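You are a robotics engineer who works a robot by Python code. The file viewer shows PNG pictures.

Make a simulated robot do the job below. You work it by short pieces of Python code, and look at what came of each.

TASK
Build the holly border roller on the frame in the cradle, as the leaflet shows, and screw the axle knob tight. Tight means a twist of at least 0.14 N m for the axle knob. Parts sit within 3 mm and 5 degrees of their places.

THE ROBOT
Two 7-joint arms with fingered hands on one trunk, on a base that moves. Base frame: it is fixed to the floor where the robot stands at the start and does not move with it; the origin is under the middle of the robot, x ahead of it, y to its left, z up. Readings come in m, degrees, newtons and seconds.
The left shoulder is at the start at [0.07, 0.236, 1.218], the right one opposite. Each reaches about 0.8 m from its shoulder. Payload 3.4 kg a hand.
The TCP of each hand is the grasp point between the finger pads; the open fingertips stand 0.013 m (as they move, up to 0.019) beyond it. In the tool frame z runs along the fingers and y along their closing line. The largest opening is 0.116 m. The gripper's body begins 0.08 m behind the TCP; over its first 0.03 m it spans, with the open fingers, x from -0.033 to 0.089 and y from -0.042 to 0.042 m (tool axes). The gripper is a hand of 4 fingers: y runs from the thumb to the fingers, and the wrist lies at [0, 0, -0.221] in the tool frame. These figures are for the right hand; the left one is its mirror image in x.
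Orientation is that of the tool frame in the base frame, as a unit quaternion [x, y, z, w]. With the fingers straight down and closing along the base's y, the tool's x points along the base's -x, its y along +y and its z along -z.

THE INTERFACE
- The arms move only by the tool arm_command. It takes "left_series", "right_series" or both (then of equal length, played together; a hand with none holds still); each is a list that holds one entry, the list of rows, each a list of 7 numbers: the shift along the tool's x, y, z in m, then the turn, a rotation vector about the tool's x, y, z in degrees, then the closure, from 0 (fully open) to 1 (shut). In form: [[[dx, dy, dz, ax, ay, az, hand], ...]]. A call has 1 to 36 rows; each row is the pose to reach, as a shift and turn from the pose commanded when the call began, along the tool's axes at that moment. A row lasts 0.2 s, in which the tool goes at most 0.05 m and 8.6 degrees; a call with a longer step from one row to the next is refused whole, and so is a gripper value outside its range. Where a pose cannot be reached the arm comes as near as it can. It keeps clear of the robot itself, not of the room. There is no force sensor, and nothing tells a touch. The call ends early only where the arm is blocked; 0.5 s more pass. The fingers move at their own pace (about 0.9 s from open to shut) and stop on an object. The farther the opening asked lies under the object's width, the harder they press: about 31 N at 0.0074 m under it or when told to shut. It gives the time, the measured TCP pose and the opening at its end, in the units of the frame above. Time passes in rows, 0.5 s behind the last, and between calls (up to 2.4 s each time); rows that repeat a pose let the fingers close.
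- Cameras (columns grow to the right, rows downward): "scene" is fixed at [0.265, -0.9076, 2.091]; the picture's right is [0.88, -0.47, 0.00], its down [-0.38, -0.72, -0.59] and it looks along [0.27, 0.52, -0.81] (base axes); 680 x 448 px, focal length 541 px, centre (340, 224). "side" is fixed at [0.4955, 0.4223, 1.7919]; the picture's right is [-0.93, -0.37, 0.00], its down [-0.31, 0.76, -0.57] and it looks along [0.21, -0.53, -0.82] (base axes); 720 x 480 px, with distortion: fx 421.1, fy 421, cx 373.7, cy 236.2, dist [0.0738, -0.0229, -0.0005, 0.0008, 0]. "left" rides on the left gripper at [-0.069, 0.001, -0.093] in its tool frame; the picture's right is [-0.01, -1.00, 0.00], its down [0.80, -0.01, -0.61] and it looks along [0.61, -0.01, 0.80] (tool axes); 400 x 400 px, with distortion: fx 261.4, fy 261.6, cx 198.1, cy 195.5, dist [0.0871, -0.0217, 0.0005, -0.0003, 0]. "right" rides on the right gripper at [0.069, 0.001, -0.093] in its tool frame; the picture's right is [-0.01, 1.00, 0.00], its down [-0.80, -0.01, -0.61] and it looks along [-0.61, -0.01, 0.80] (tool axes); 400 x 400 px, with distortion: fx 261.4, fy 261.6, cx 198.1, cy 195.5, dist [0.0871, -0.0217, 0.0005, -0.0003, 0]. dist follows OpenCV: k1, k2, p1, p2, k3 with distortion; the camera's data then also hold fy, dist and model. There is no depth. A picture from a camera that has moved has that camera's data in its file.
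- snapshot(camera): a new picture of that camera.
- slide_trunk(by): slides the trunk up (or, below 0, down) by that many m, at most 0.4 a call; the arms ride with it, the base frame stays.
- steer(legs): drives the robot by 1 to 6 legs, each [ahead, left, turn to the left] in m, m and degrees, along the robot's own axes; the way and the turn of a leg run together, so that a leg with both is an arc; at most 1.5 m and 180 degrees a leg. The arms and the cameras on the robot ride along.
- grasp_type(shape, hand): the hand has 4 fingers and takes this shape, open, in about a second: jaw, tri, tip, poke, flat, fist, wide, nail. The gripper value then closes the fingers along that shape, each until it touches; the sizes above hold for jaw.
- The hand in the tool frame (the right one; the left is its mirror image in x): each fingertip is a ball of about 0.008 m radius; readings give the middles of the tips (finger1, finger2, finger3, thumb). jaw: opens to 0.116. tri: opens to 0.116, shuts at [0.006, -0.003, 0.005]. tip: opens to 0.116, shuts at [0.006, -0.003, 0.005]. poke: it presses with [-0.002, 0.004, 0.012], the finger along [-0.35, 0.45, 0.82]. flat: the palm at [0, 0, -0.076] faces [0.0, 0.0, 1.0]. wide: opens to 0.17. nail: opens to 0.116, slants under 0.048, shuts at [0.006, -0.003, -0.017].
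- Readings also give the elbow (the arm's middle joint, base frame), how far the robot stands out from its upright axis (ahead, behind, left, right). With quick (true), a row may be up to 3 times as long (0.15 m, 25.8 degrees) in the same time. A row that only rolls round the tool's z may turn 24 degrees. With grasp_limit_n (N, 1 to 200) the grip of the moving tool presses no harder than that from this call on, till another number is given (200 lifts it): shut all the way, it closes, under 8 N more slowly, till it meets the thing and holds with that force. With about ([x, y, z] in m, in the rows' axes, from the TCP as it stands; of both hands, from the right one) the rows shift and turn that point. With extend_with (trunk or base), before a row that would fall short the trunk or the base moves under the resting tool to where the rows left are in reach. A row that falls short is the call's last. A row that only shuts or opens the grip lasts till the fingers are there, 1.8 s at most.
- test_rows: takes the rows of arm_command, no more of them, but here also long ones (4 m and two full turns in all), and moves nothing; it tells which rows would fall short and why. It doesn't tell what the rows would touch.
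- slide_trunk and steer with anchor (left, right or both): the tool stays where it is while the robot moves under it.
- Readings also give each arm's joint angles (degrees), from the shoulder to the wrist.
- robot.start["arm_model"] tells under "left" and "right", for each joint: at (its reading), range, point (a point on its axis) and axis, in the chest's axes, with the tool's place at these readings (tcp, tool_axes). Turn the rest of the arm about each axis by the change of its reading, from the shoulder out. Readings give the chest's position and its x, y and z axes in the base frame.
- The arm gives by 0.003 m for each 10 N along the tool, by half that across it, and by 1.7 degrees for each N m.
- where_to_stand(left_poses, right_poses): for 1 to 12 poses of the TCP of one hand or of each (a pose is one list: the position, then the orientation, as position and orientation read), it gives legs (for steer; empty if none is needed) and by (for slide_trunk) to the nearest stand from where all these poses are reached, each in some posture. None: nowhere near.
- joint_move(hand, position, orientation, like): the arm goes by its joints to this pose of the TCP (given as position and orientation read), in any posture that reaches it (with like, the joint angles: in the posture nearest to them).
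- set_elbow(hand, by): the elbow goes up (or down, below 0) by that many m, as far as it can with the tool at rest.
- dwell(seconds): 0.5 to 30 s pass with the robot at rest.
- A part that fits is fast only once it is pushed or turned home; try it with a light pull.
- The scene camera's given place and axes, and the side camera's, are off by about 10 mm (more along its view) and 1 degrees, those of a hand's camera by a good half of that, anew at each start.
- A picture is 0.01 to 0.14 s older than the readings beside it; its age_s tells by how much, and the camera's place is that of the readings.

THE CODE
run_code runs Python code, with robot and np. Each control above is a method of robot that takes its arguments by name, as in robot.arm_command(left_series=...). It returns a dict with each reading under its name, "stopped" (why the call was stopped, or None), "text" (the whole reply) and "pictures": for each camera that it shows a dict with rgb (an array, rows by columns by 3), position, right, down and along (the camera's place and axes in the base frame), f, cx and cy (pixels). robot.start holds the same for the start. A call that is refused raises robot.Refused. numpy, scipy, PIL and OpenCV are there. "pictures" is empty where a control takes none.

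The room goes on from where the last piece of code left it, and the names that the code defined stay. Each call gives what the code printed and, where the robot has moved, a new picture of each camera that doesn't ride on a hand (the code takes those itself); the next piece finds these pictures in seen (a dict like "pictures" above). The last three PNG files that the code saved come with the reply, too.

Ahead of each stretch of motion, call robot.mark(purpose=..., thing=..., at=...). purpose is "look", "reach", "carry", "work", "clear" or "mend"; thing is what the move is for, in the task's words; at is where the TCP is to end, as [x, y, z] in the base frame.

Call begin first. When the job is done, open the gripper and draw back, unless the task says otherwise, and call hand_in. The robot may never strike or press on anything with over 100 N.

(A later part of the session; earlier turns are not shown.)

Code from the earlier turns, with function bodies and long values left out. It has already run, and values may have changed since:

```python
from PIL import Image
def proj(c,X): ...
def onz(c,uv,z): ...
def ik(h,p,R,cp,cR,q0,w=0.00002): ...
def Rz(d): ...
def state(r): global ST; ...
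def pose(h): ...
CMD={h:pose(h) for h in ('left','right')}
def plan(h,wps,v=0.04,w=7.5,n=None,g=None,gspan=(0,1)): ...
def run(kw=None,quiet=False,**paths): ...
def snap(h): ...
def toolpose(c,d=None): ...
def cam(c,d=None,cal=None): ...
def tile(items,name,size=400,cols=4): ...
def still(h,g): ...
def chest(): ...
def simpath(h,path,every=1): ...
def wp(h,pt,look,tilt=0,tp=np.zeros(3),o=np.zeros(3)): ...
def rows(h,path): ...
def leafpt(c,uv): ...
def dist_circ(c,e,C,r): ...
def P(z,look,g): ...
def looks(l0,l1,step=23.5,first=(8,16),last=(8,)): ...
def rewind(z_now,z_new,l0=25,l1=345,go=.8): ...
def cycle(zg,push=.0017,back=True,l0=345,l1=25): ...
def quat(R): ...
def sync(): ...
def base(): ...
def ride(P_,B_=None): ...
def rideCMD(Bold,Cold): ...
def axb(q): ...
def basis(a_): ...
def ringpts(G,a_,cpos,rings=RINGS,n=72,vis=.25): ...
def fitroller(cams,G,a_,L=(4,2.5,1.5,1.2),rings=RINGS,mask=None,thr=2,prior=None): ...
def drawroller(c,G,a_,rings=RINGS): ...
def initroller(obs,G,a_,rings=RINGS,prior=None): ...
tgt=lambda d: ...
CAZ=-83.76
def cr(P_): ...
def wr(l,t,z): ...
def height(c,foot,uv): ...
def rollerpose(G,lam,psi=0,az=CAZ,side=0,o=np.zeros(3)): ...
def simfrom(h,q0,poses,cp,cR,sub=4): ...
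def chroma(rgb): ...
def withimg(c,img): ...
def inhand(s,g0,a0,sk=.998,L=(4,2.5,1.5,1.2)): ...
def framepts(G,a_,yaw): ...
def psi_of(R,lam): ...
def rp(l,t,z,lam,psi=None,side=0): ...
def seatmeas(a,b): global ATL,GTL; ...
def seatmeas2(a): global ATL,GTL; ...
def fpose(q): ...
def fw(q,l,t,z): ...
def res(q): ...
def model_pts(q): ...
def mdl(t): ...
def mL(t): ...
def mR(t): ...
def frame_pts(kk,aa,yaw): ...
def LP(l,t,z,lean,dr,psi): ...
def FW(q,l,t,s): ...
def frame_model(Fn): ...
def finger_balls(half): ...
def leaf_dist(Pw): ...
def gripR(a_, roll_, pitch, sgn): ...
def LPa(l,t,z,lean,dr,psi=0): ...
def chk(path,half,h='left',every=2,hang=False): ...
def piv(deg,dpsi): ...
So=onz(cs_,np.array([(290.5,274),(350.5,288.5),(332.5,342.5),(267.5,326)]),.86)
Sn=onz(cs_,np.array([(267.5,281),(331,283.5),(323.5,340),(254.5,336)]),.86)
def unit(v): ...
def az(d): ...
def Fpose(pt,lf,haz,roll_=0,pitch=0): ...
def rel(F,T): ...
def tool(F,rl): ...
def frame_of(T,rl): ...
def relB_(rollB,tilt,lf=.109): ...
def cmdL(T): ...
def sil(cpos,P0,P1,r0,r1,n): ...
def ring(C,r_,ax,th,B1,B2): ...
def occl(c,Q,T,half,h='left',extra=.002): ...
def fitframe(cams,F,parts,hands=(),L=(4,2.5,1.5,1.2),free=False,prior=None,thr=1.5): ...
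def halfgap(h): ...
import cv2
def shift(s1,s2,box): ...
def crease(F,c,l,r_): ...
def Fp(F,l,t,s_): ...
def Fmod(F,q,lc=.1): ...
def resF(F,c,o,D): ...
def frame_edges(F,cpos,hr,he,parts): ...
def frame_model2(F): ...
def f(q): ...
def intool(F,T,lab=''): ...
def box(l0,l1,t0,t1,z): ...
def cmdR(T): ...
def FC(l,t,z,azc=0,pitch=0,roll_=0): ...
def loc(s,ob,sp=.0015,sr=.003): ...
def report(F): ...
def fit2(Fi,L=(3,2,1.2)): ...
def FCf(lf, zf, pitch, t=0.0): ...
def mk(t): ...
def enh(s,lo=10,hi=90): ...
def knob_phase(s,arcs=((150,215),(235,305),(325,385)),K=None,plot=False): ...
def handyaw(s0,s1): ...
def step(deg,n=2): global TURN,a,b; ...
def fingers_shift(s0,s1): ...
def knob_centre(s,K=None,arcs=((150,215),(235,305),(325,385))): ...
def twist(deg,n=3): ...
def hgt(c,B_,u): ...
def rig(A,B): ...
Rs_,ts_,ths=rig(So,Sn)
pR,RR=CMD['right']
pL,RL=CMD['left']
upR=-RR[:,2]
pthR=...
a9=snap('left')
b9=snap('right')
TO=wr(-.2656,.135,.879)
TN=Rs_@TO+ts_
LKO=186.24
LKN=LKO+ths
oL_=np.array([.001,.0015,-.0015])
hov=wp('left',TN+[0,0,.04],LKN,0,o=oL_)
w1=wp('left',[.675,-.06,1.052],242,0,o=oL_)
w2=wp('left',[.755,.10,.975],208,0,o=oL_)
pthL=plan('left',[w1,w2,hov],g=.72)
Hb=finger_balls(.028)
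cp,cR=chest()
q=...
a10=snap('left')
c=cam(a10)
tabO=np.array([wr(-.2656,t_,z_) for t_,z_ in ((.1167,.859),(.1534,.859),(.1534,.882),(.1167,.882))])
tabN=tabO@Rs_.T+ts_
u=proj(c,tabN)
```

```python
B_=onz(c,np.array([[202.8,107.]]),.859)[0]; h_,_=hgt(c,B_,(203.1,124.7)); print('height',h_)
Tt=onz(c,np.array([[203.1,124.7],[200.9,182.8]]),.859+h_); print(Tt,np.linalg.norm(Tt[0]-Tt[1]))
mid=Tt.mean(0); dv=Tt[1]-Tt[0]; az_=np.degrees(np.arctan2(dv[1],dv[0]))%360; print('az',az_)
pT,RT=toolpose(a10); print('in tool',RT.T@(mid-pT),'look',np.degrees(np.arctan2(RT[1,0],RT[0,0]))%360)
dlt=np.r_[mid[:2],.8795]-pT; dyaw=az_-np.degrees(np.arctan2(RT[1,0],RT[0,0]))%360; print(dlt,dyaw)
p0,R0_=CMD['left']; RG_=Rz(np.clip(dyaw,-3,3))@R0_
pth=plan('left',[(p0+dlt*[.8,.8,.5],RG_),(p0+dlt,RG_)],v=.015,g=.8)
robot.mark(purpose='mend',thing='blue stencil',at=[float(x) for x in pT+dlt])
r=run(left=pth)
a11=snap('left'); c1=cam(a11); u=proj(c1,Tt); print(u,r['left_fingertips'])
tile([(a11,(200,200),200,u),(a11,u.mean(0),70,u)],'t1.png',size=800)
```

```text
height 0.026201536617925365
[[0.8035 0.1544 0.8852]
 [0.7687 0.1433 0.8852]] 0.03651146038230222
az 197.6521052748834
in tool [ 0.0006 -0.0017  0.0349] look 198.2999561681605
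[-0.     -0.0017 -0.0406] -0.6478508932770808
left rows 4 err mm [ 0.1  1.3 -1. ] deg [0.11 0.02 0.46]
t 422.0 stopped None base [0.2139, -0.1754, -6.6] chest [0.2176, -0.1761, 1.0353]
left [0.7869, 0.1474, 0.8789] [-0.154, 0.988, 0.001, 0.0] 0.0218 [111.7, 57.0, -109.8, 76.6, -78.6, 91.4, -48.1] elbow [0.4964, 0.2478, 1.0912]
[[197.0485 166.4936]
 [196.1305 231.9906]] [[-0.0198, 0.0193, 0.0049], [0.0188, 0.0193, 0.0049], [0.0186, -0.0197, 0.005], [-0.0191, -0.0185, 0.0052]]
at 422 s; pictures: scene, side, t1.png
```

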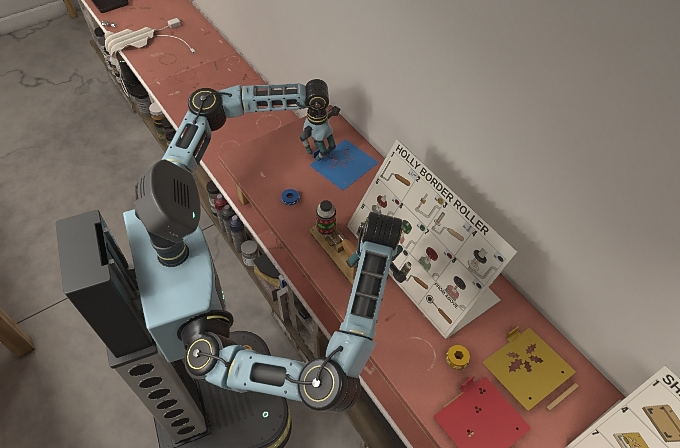

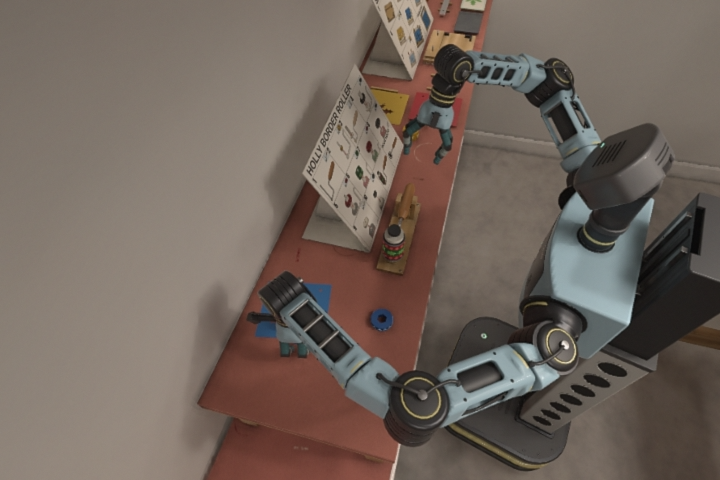

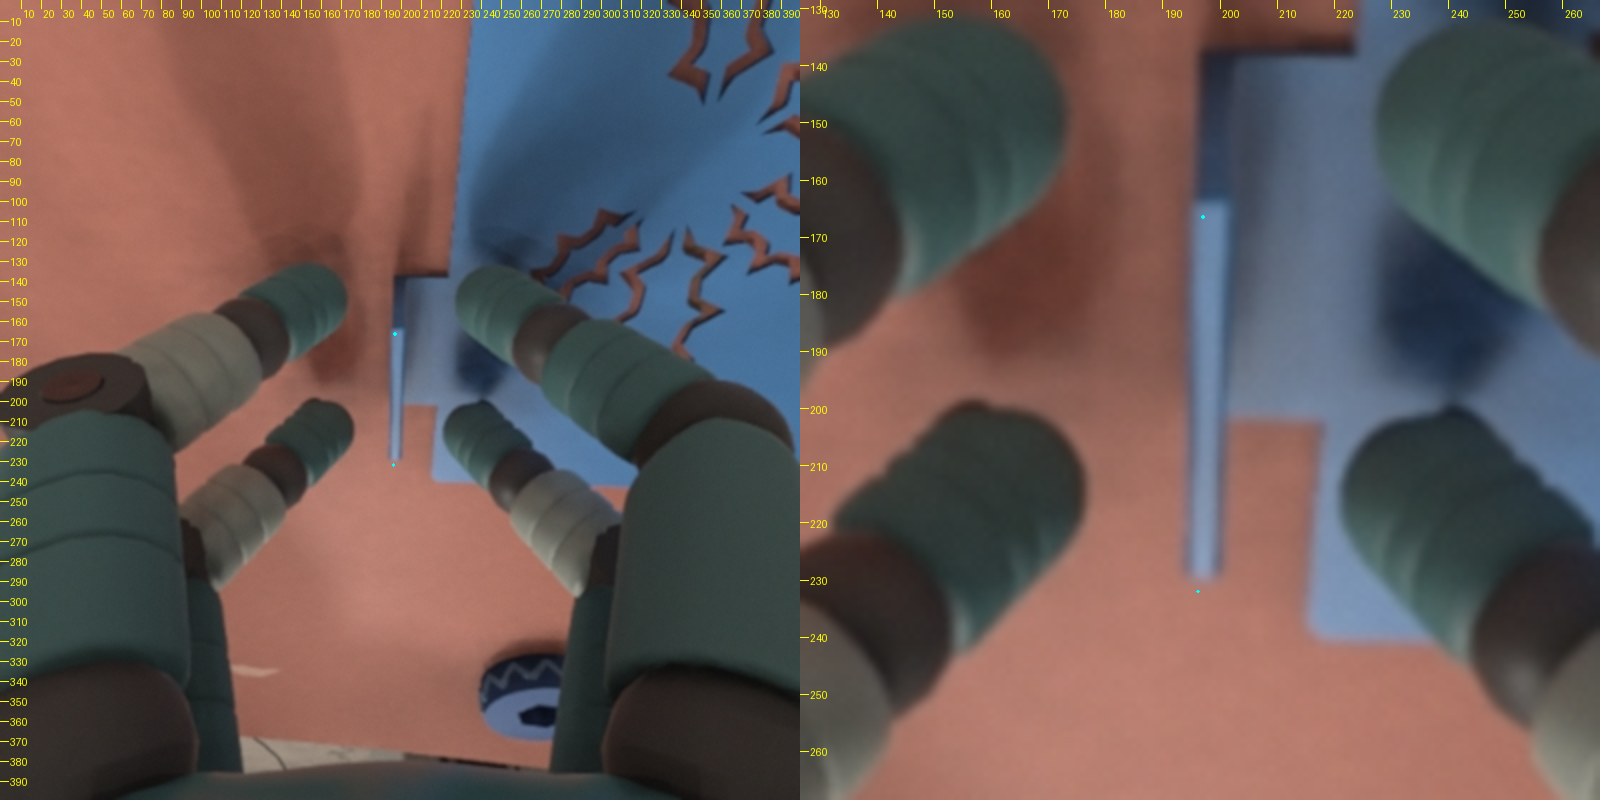

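```python
robot.mark(purpose='mend',thing='blue stencil',at=[float(x) for x in TO])
r=run(left=still('left',1.),kw=dict(grasp_limit_n=8)); print(r['left_fingertips'])
p0,R0_=CMD['left']; pT,RT=pose('left')
pEnd=p0+(Rs_.T@(pT-ts_)-pT)*[1,1,0]+[0,0,.0005]; REnd=Rs_.T@R0_; print(pEnd-p0)
if r['left_grip_width']<.006 and not r['stopped']:
    r=run(left=plan('left',[(pEnd,REnd)],n=5))
a12=snap('left'); sd2=snap('side'); sc2_=snap('scene'); c2=cam(a12)
print(r['left_fingertips'])
tile([(a12,(200,200),200,np.r_[proj(c2,tabO),proj(c2,So)]),(sd2,(305,310),55,proj(cam(sd2),So)),(sc2_,(340,168),50,proj(cam(sc2_),So))],'t1.png',size=640)
```

```text
left rows 1 err mm [ 0.1  1.3 -1.2] deg [0.23 0.03 0.46]
t 423.6 stopped None base [0.2139, -0.1754, -6.6] chest [0.2176, -0.1761, 1.0352]
left [0.7869, 0.1474, 0.8787] [-0.154, 0.988, 0.002, 0.0] 0.0 [111.7, 57.0, -109.8, 76.6, -78.6, 91.4, -48.1] elbow [0.4964, 0.2478, 1.0912]
[[-0.0188, 0.0075, 0.0045], [0.0185, 0.0085, 0.0033], [0.0193, -0.0057, 0.0049], [-0.0187, -0.0072, 0.0036]]
[-0.0183 -0.0098  0.0005]
left rows 5 err mm [-0.8  3.3  0.4] deg [0.23 0.01 0.37]
t 425.2 stopped None base [0.2139, -0.1754, -6.6] chest [0.2176, -0.1761, 1.0352]
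left [0.7676, 0.1396, 0.8808] [-0.052, 0.999, 0.002, 0.0] 0.0 [112.4, 60.4, -108.9, 84.0, -79.6, 91.9, -55.7] elbow [0.4799, 0.2593, 1.0857]
[[-0.0188, 0.0075, 0.0045], [0.0185, 0.0085, 0.0033], [0.0193, -0.0057, 0.0049], [-0.0187, -0.0072, 0.0036]]
at 425 s; pictures: scene, side, t1.png
```

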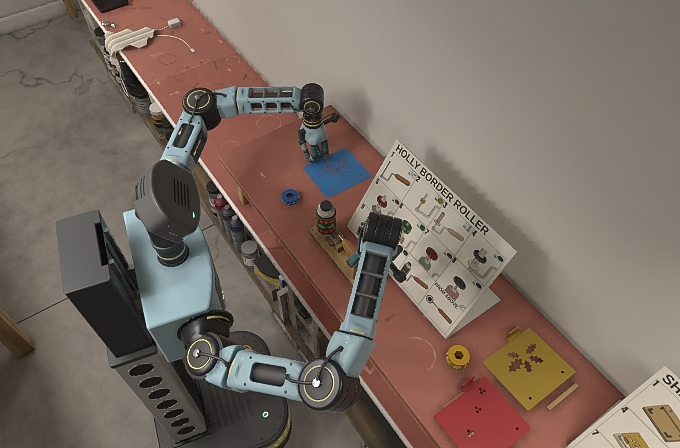

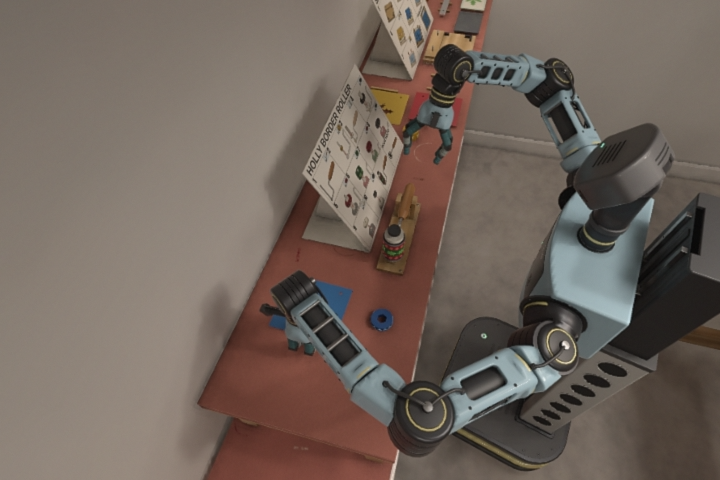

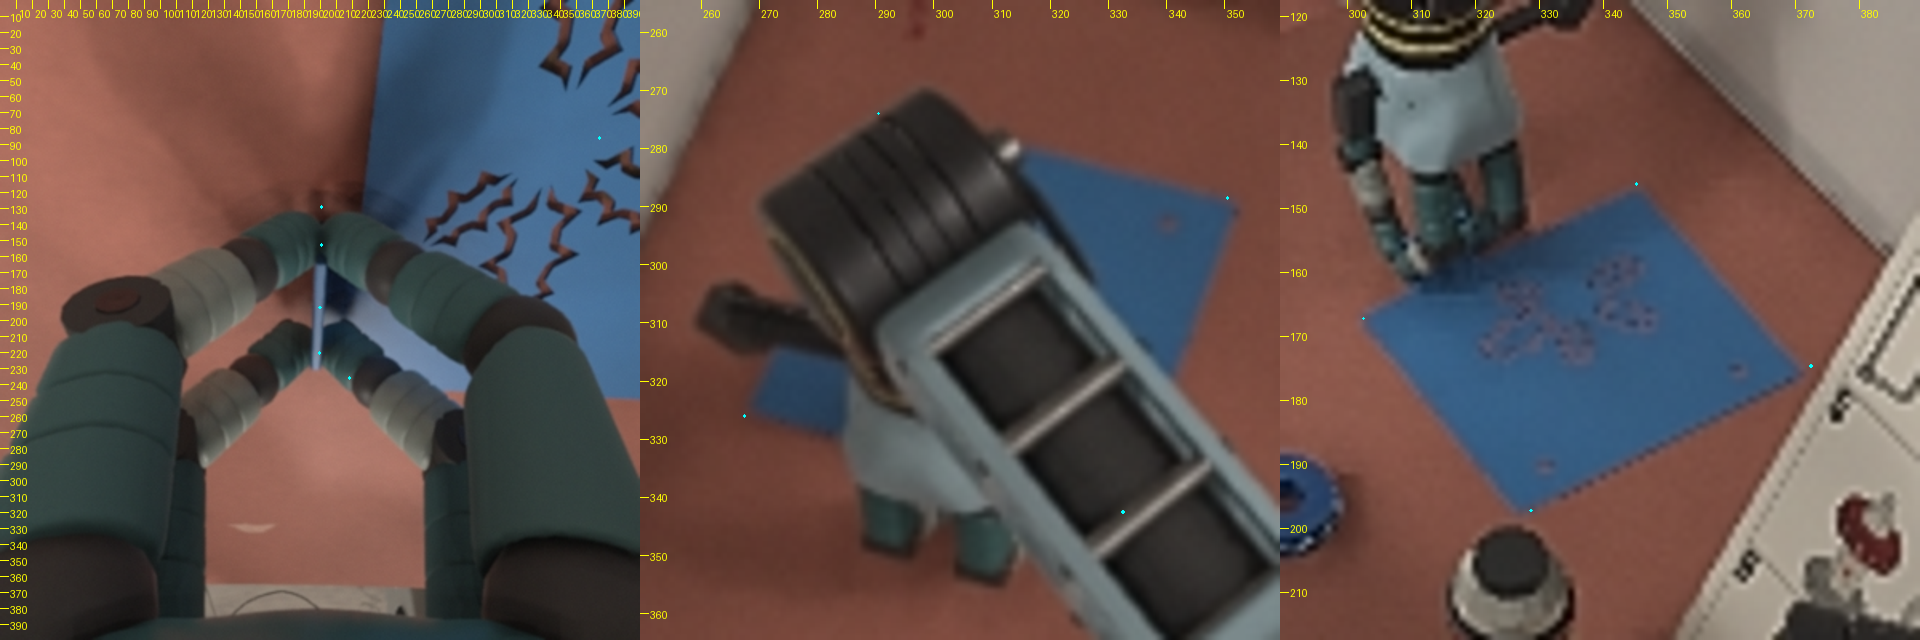

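```python
p0,R0_=CMD['left']; p1=p0+[0,0,-.0015]
pth=[(p1,R0_,1.),(p1,R0_,.8),(p1,R0_,.65),(p1+[0,0,.006],R0_,.6),(p1+[0,0,.025],R0_,.55),(p1+[-.008,.002,.06],R0_,.4),(p1+[-.028,.008,.10],R0_,.22),(p1+[-.055,.016,.13],R0_,.05),(p1+[-.07,.02,.142],R0_,0.)]
simpath('left',pth,every=4)
robot.mark(purpose='clear',thing='blue stencil',at=[float(x) for x in pth[-1][0]])
r=run(left=pth)
a13=snap('left'); b13=snap('right'); sd3=snap('side'); sc3=snap('scene')
print('right view of drum vs after release',shift(b9,b13,(178,205,222,285)),'handle',shift(b9,b13,(180,100,215,200)))
st=robot.start['pictures']
Image.fromarray(np.vstack([np.hstack([cv2.resize(x['rgb'][130:440,210:600],(975,775),interpolation=cv2.INTER_CUBIC) for x in (st['scene'],sc3)])])).save('t1.png')
Image.fromarray(np.hstack([cv2.resize(x['rgb'][60:380,230:480],(750,960),interpolation=cv2.INTER_CUBIC) for x in (st['side'],sd3)])).save('t2.png')
tile([(b13,(200,175),125,None),(sc3,(340,240),50,None),(sd3,(397,230),50,None)],'t3.png',size=640)
```

```text
0 [ 112.   60. -109.   83.  -79.   92.  -56.] 0.0 elbow [0.488 0.255 1.087] wrist [0.768 0.136 1.1  ]
4 [ 114.   59. -107.   82.  -79.   95.  -56.] 0.0 elbow [0.488 0.253 1.094] wrist [0.768 0.136 1.125]
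8 [126.  66. -99.  89. -75. 114. -53.] 0.0 elbow [0.45  0.276 1.112] wrist [0.698 0.156 1.242]
left rows 9 err mm [-0.1  1.6 -2. ] deg [ 0.12 -0.11  0.37]
t 428.7 stopped None base [0.2139, -0.1754, -6.6] chest [0.2169, -0.1751, 1.0353]
left [0.6983, 0.1579, 1.0189] [-0.052, 0.999, 0.001, 0.001] 0.1159 [128.4, 66.6, -101.9, 90.2, -74.7, 113.1, -52.4] elbow [0.444, 0.2745, 1.1155]
right view of drum vs after release (np.float64(0.19), np.float64(-0.31), 0.97) handle (np.float64(0.32), np.float64(-1.18), 0.96)
at 429 s; pictures: scene, side, t1.png, t2.png, t3.png
```

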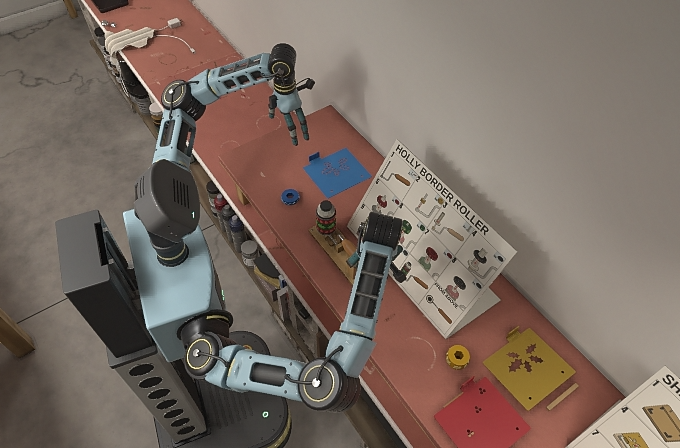

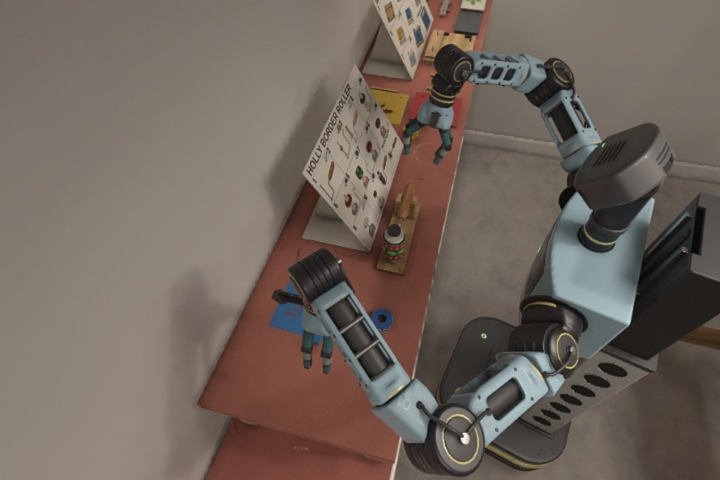

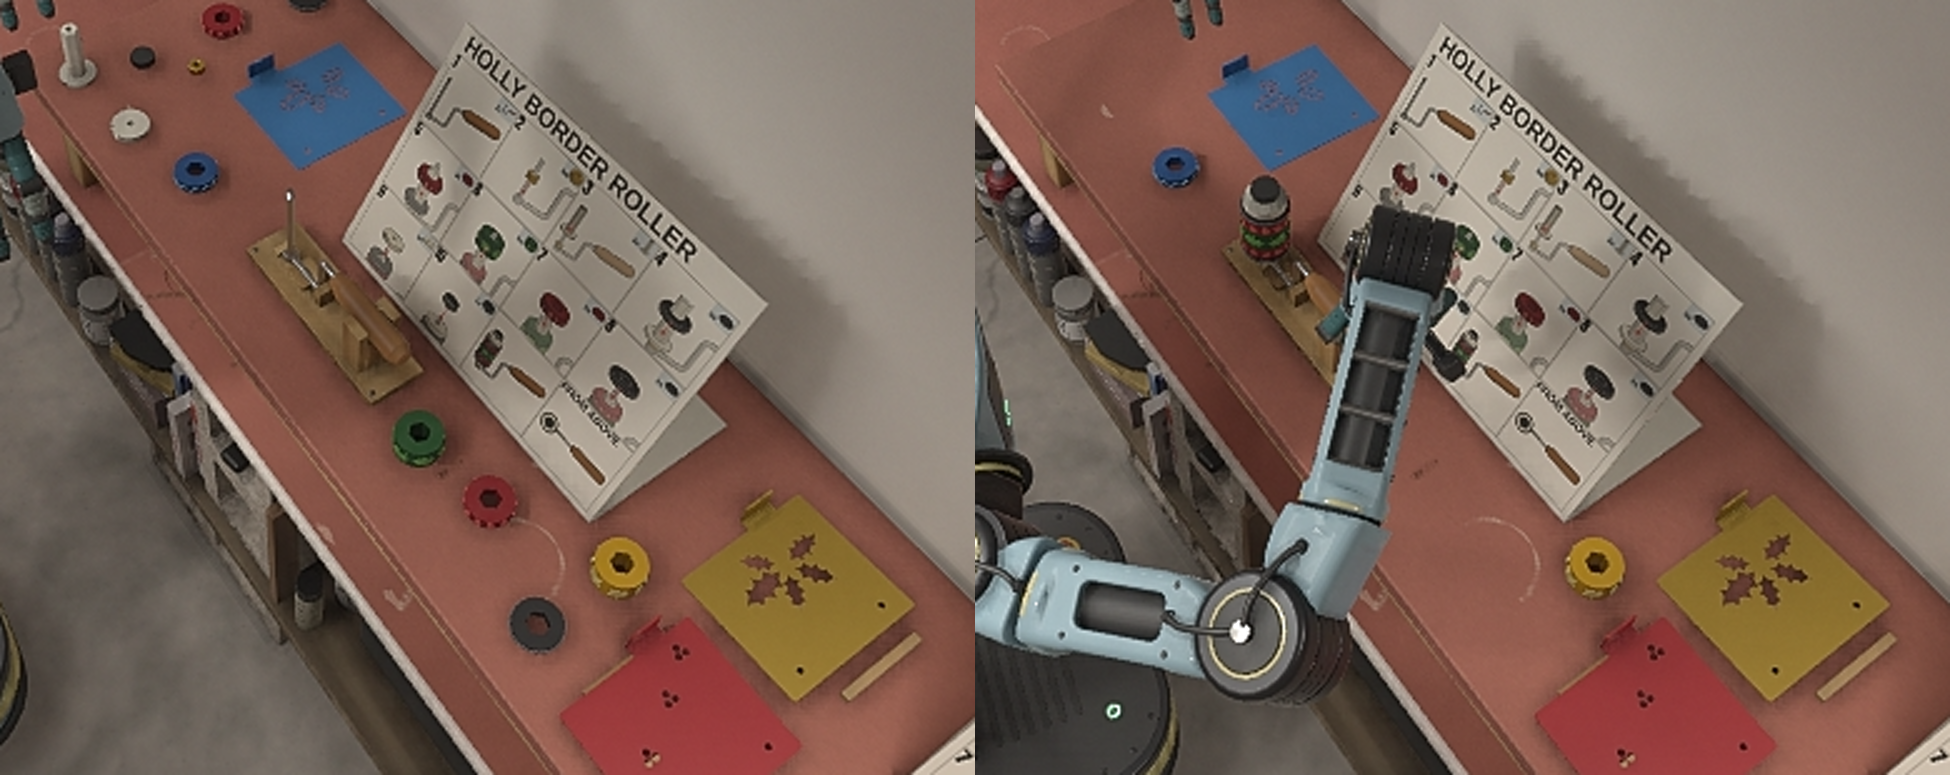

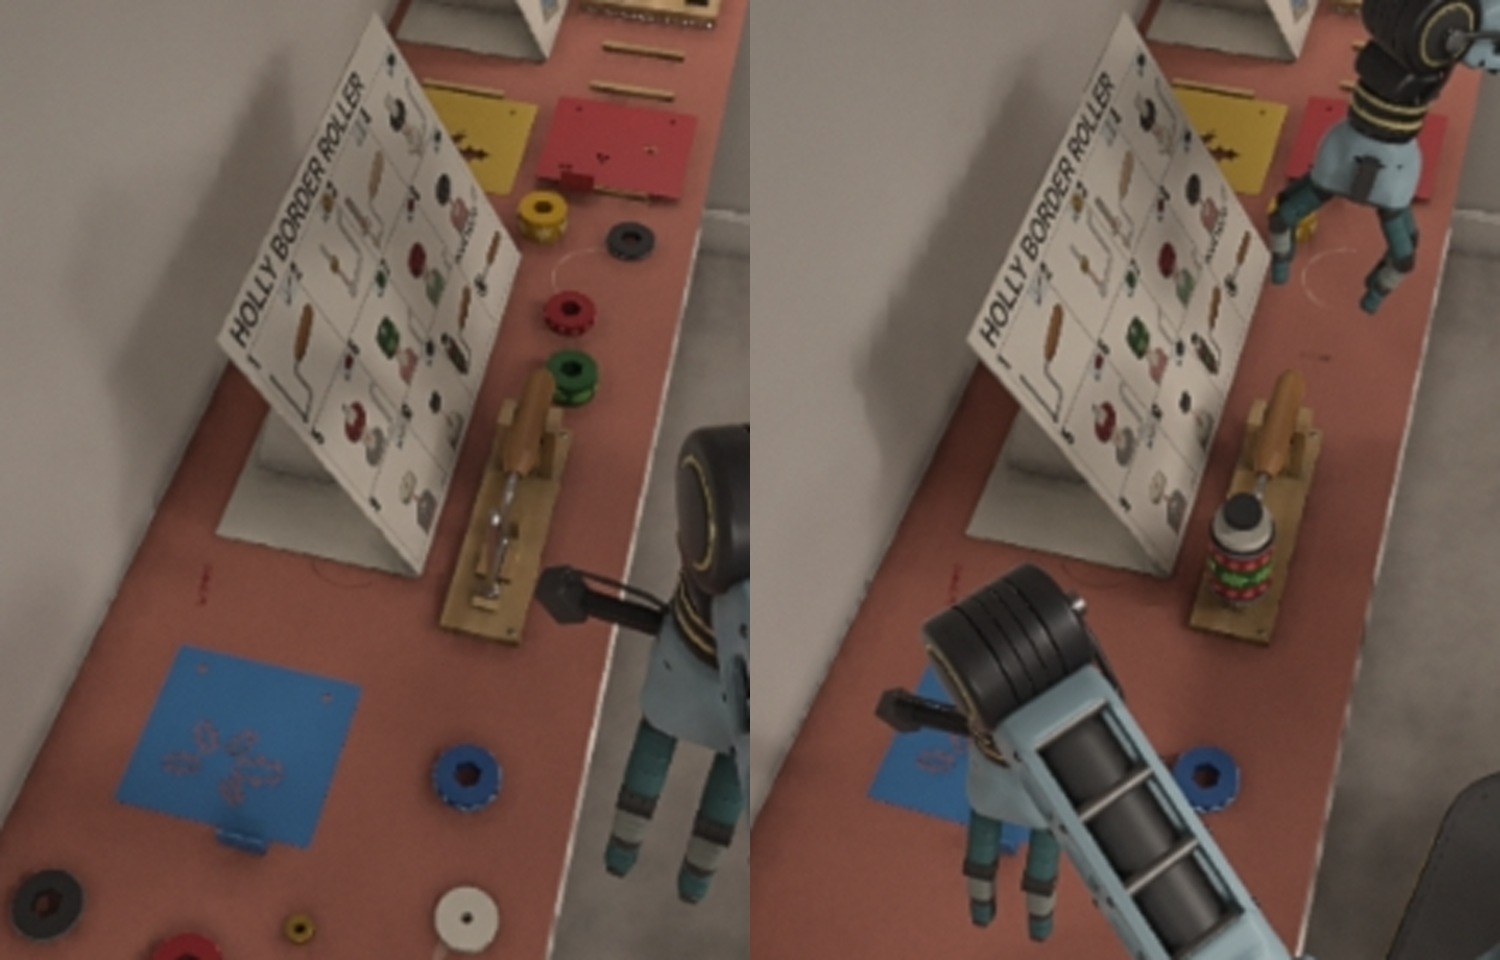

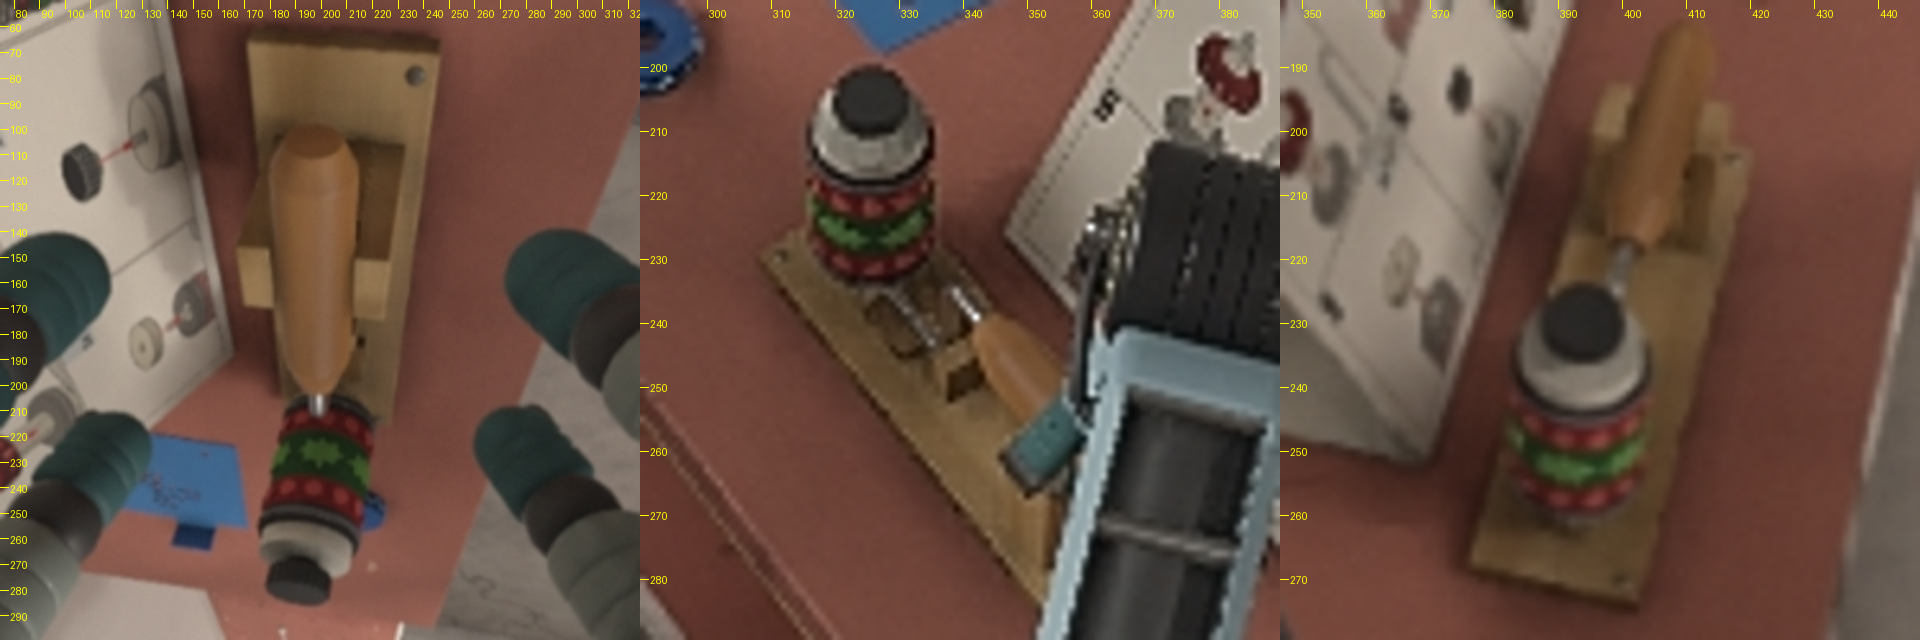

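```python
print('handle in side picture vs start',shift(st['side'],sd3,(395,195,415,220)))
print('cradle in side picture vs start',shift(st['side'],sd3,(380,262,405,276)))
print('right camera: cradle shift',shift(b9,b13,(165,55,250,98)),'handle',shift(b9,b13,(180,95,215,130)))
c=cam(b13); kt_=np.array([.6645,-.1394,.9985]); th=np.radians(np.arange(0,360,20))
ring_=lambda z,r_:np.c_[.6645+r_*np.cos(th),-.1394+r_*np.sin(th),z+0*th]
Pq=np.r_[ring_(.9985,.015)]
tile([(b13,(197,245),50,proj(c,Pq)),(sc3,(324,215),25,proj(cam(sc3),Pq)),(sd3,(393,240),25,proj(cam(sd3),Pq))],'t1.png',size=600)
print(ST['right_fingertips'],ST['right_position'],ST['left_position'])
```

```text
handle in side picture vs start (np.float64(0.07), np.float64(0.04), 0.94)
cradle in side picture vs start (np.float64(0.14), np.float64(0.01), 0.9)
right camera: cradle shift (np.float64(0.29), np.float64(-1.4), 0.98) handle (np.float64(0.49), np.float64(-1.45), 0.98)
(s, ob, sp=0.0015, sr=0.003)
[[0.0188, 0.0402, 0.0039], [-0.0188, 0.0385, 0.004], [-0.0191, -0.0401, 0.0039], [0.0191, -0.0397, 0.0051]] [0.6712, -0.3691, 1.0413] [0.6983, 0.1579, 1.0189]
at 429 s; pictures: t1.png
```

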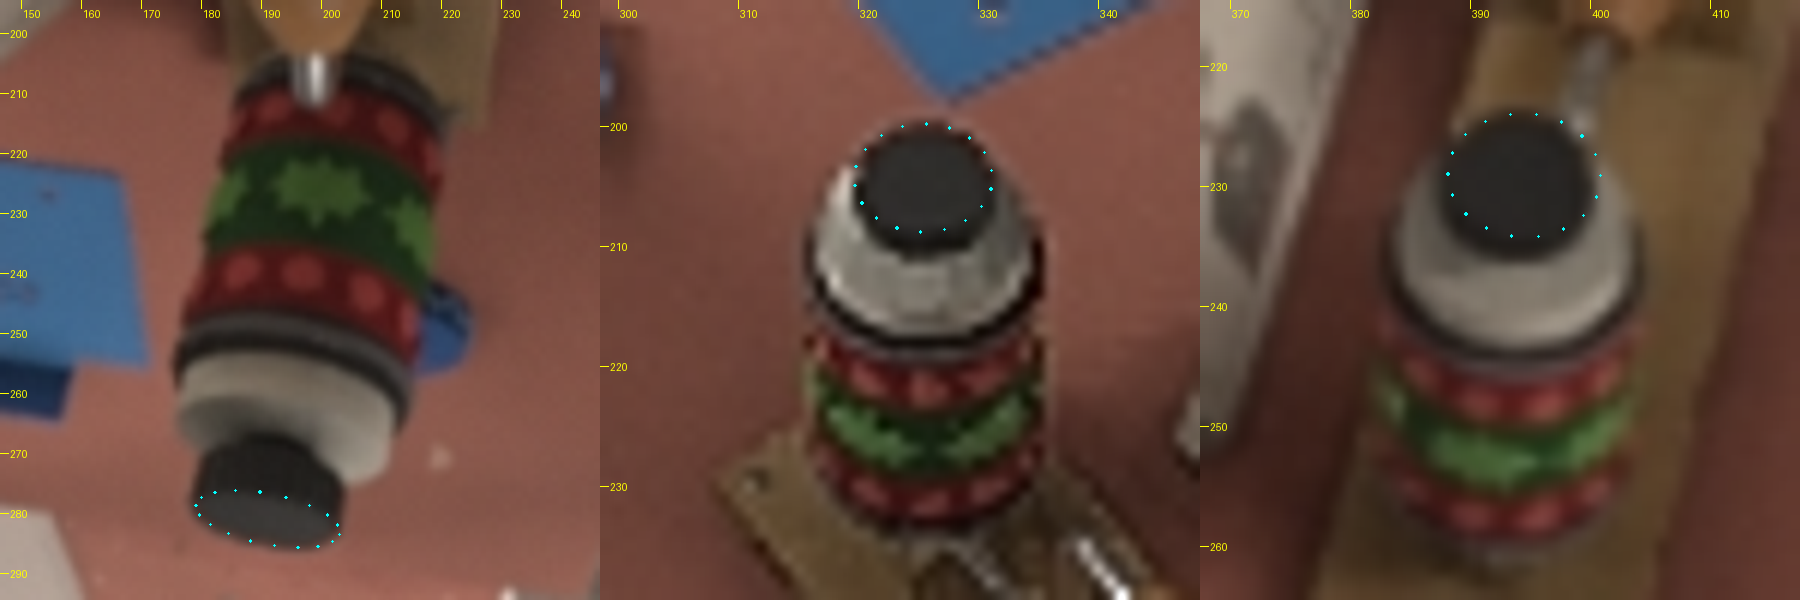

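Request:
hand_in()

```text
Handed in.
```

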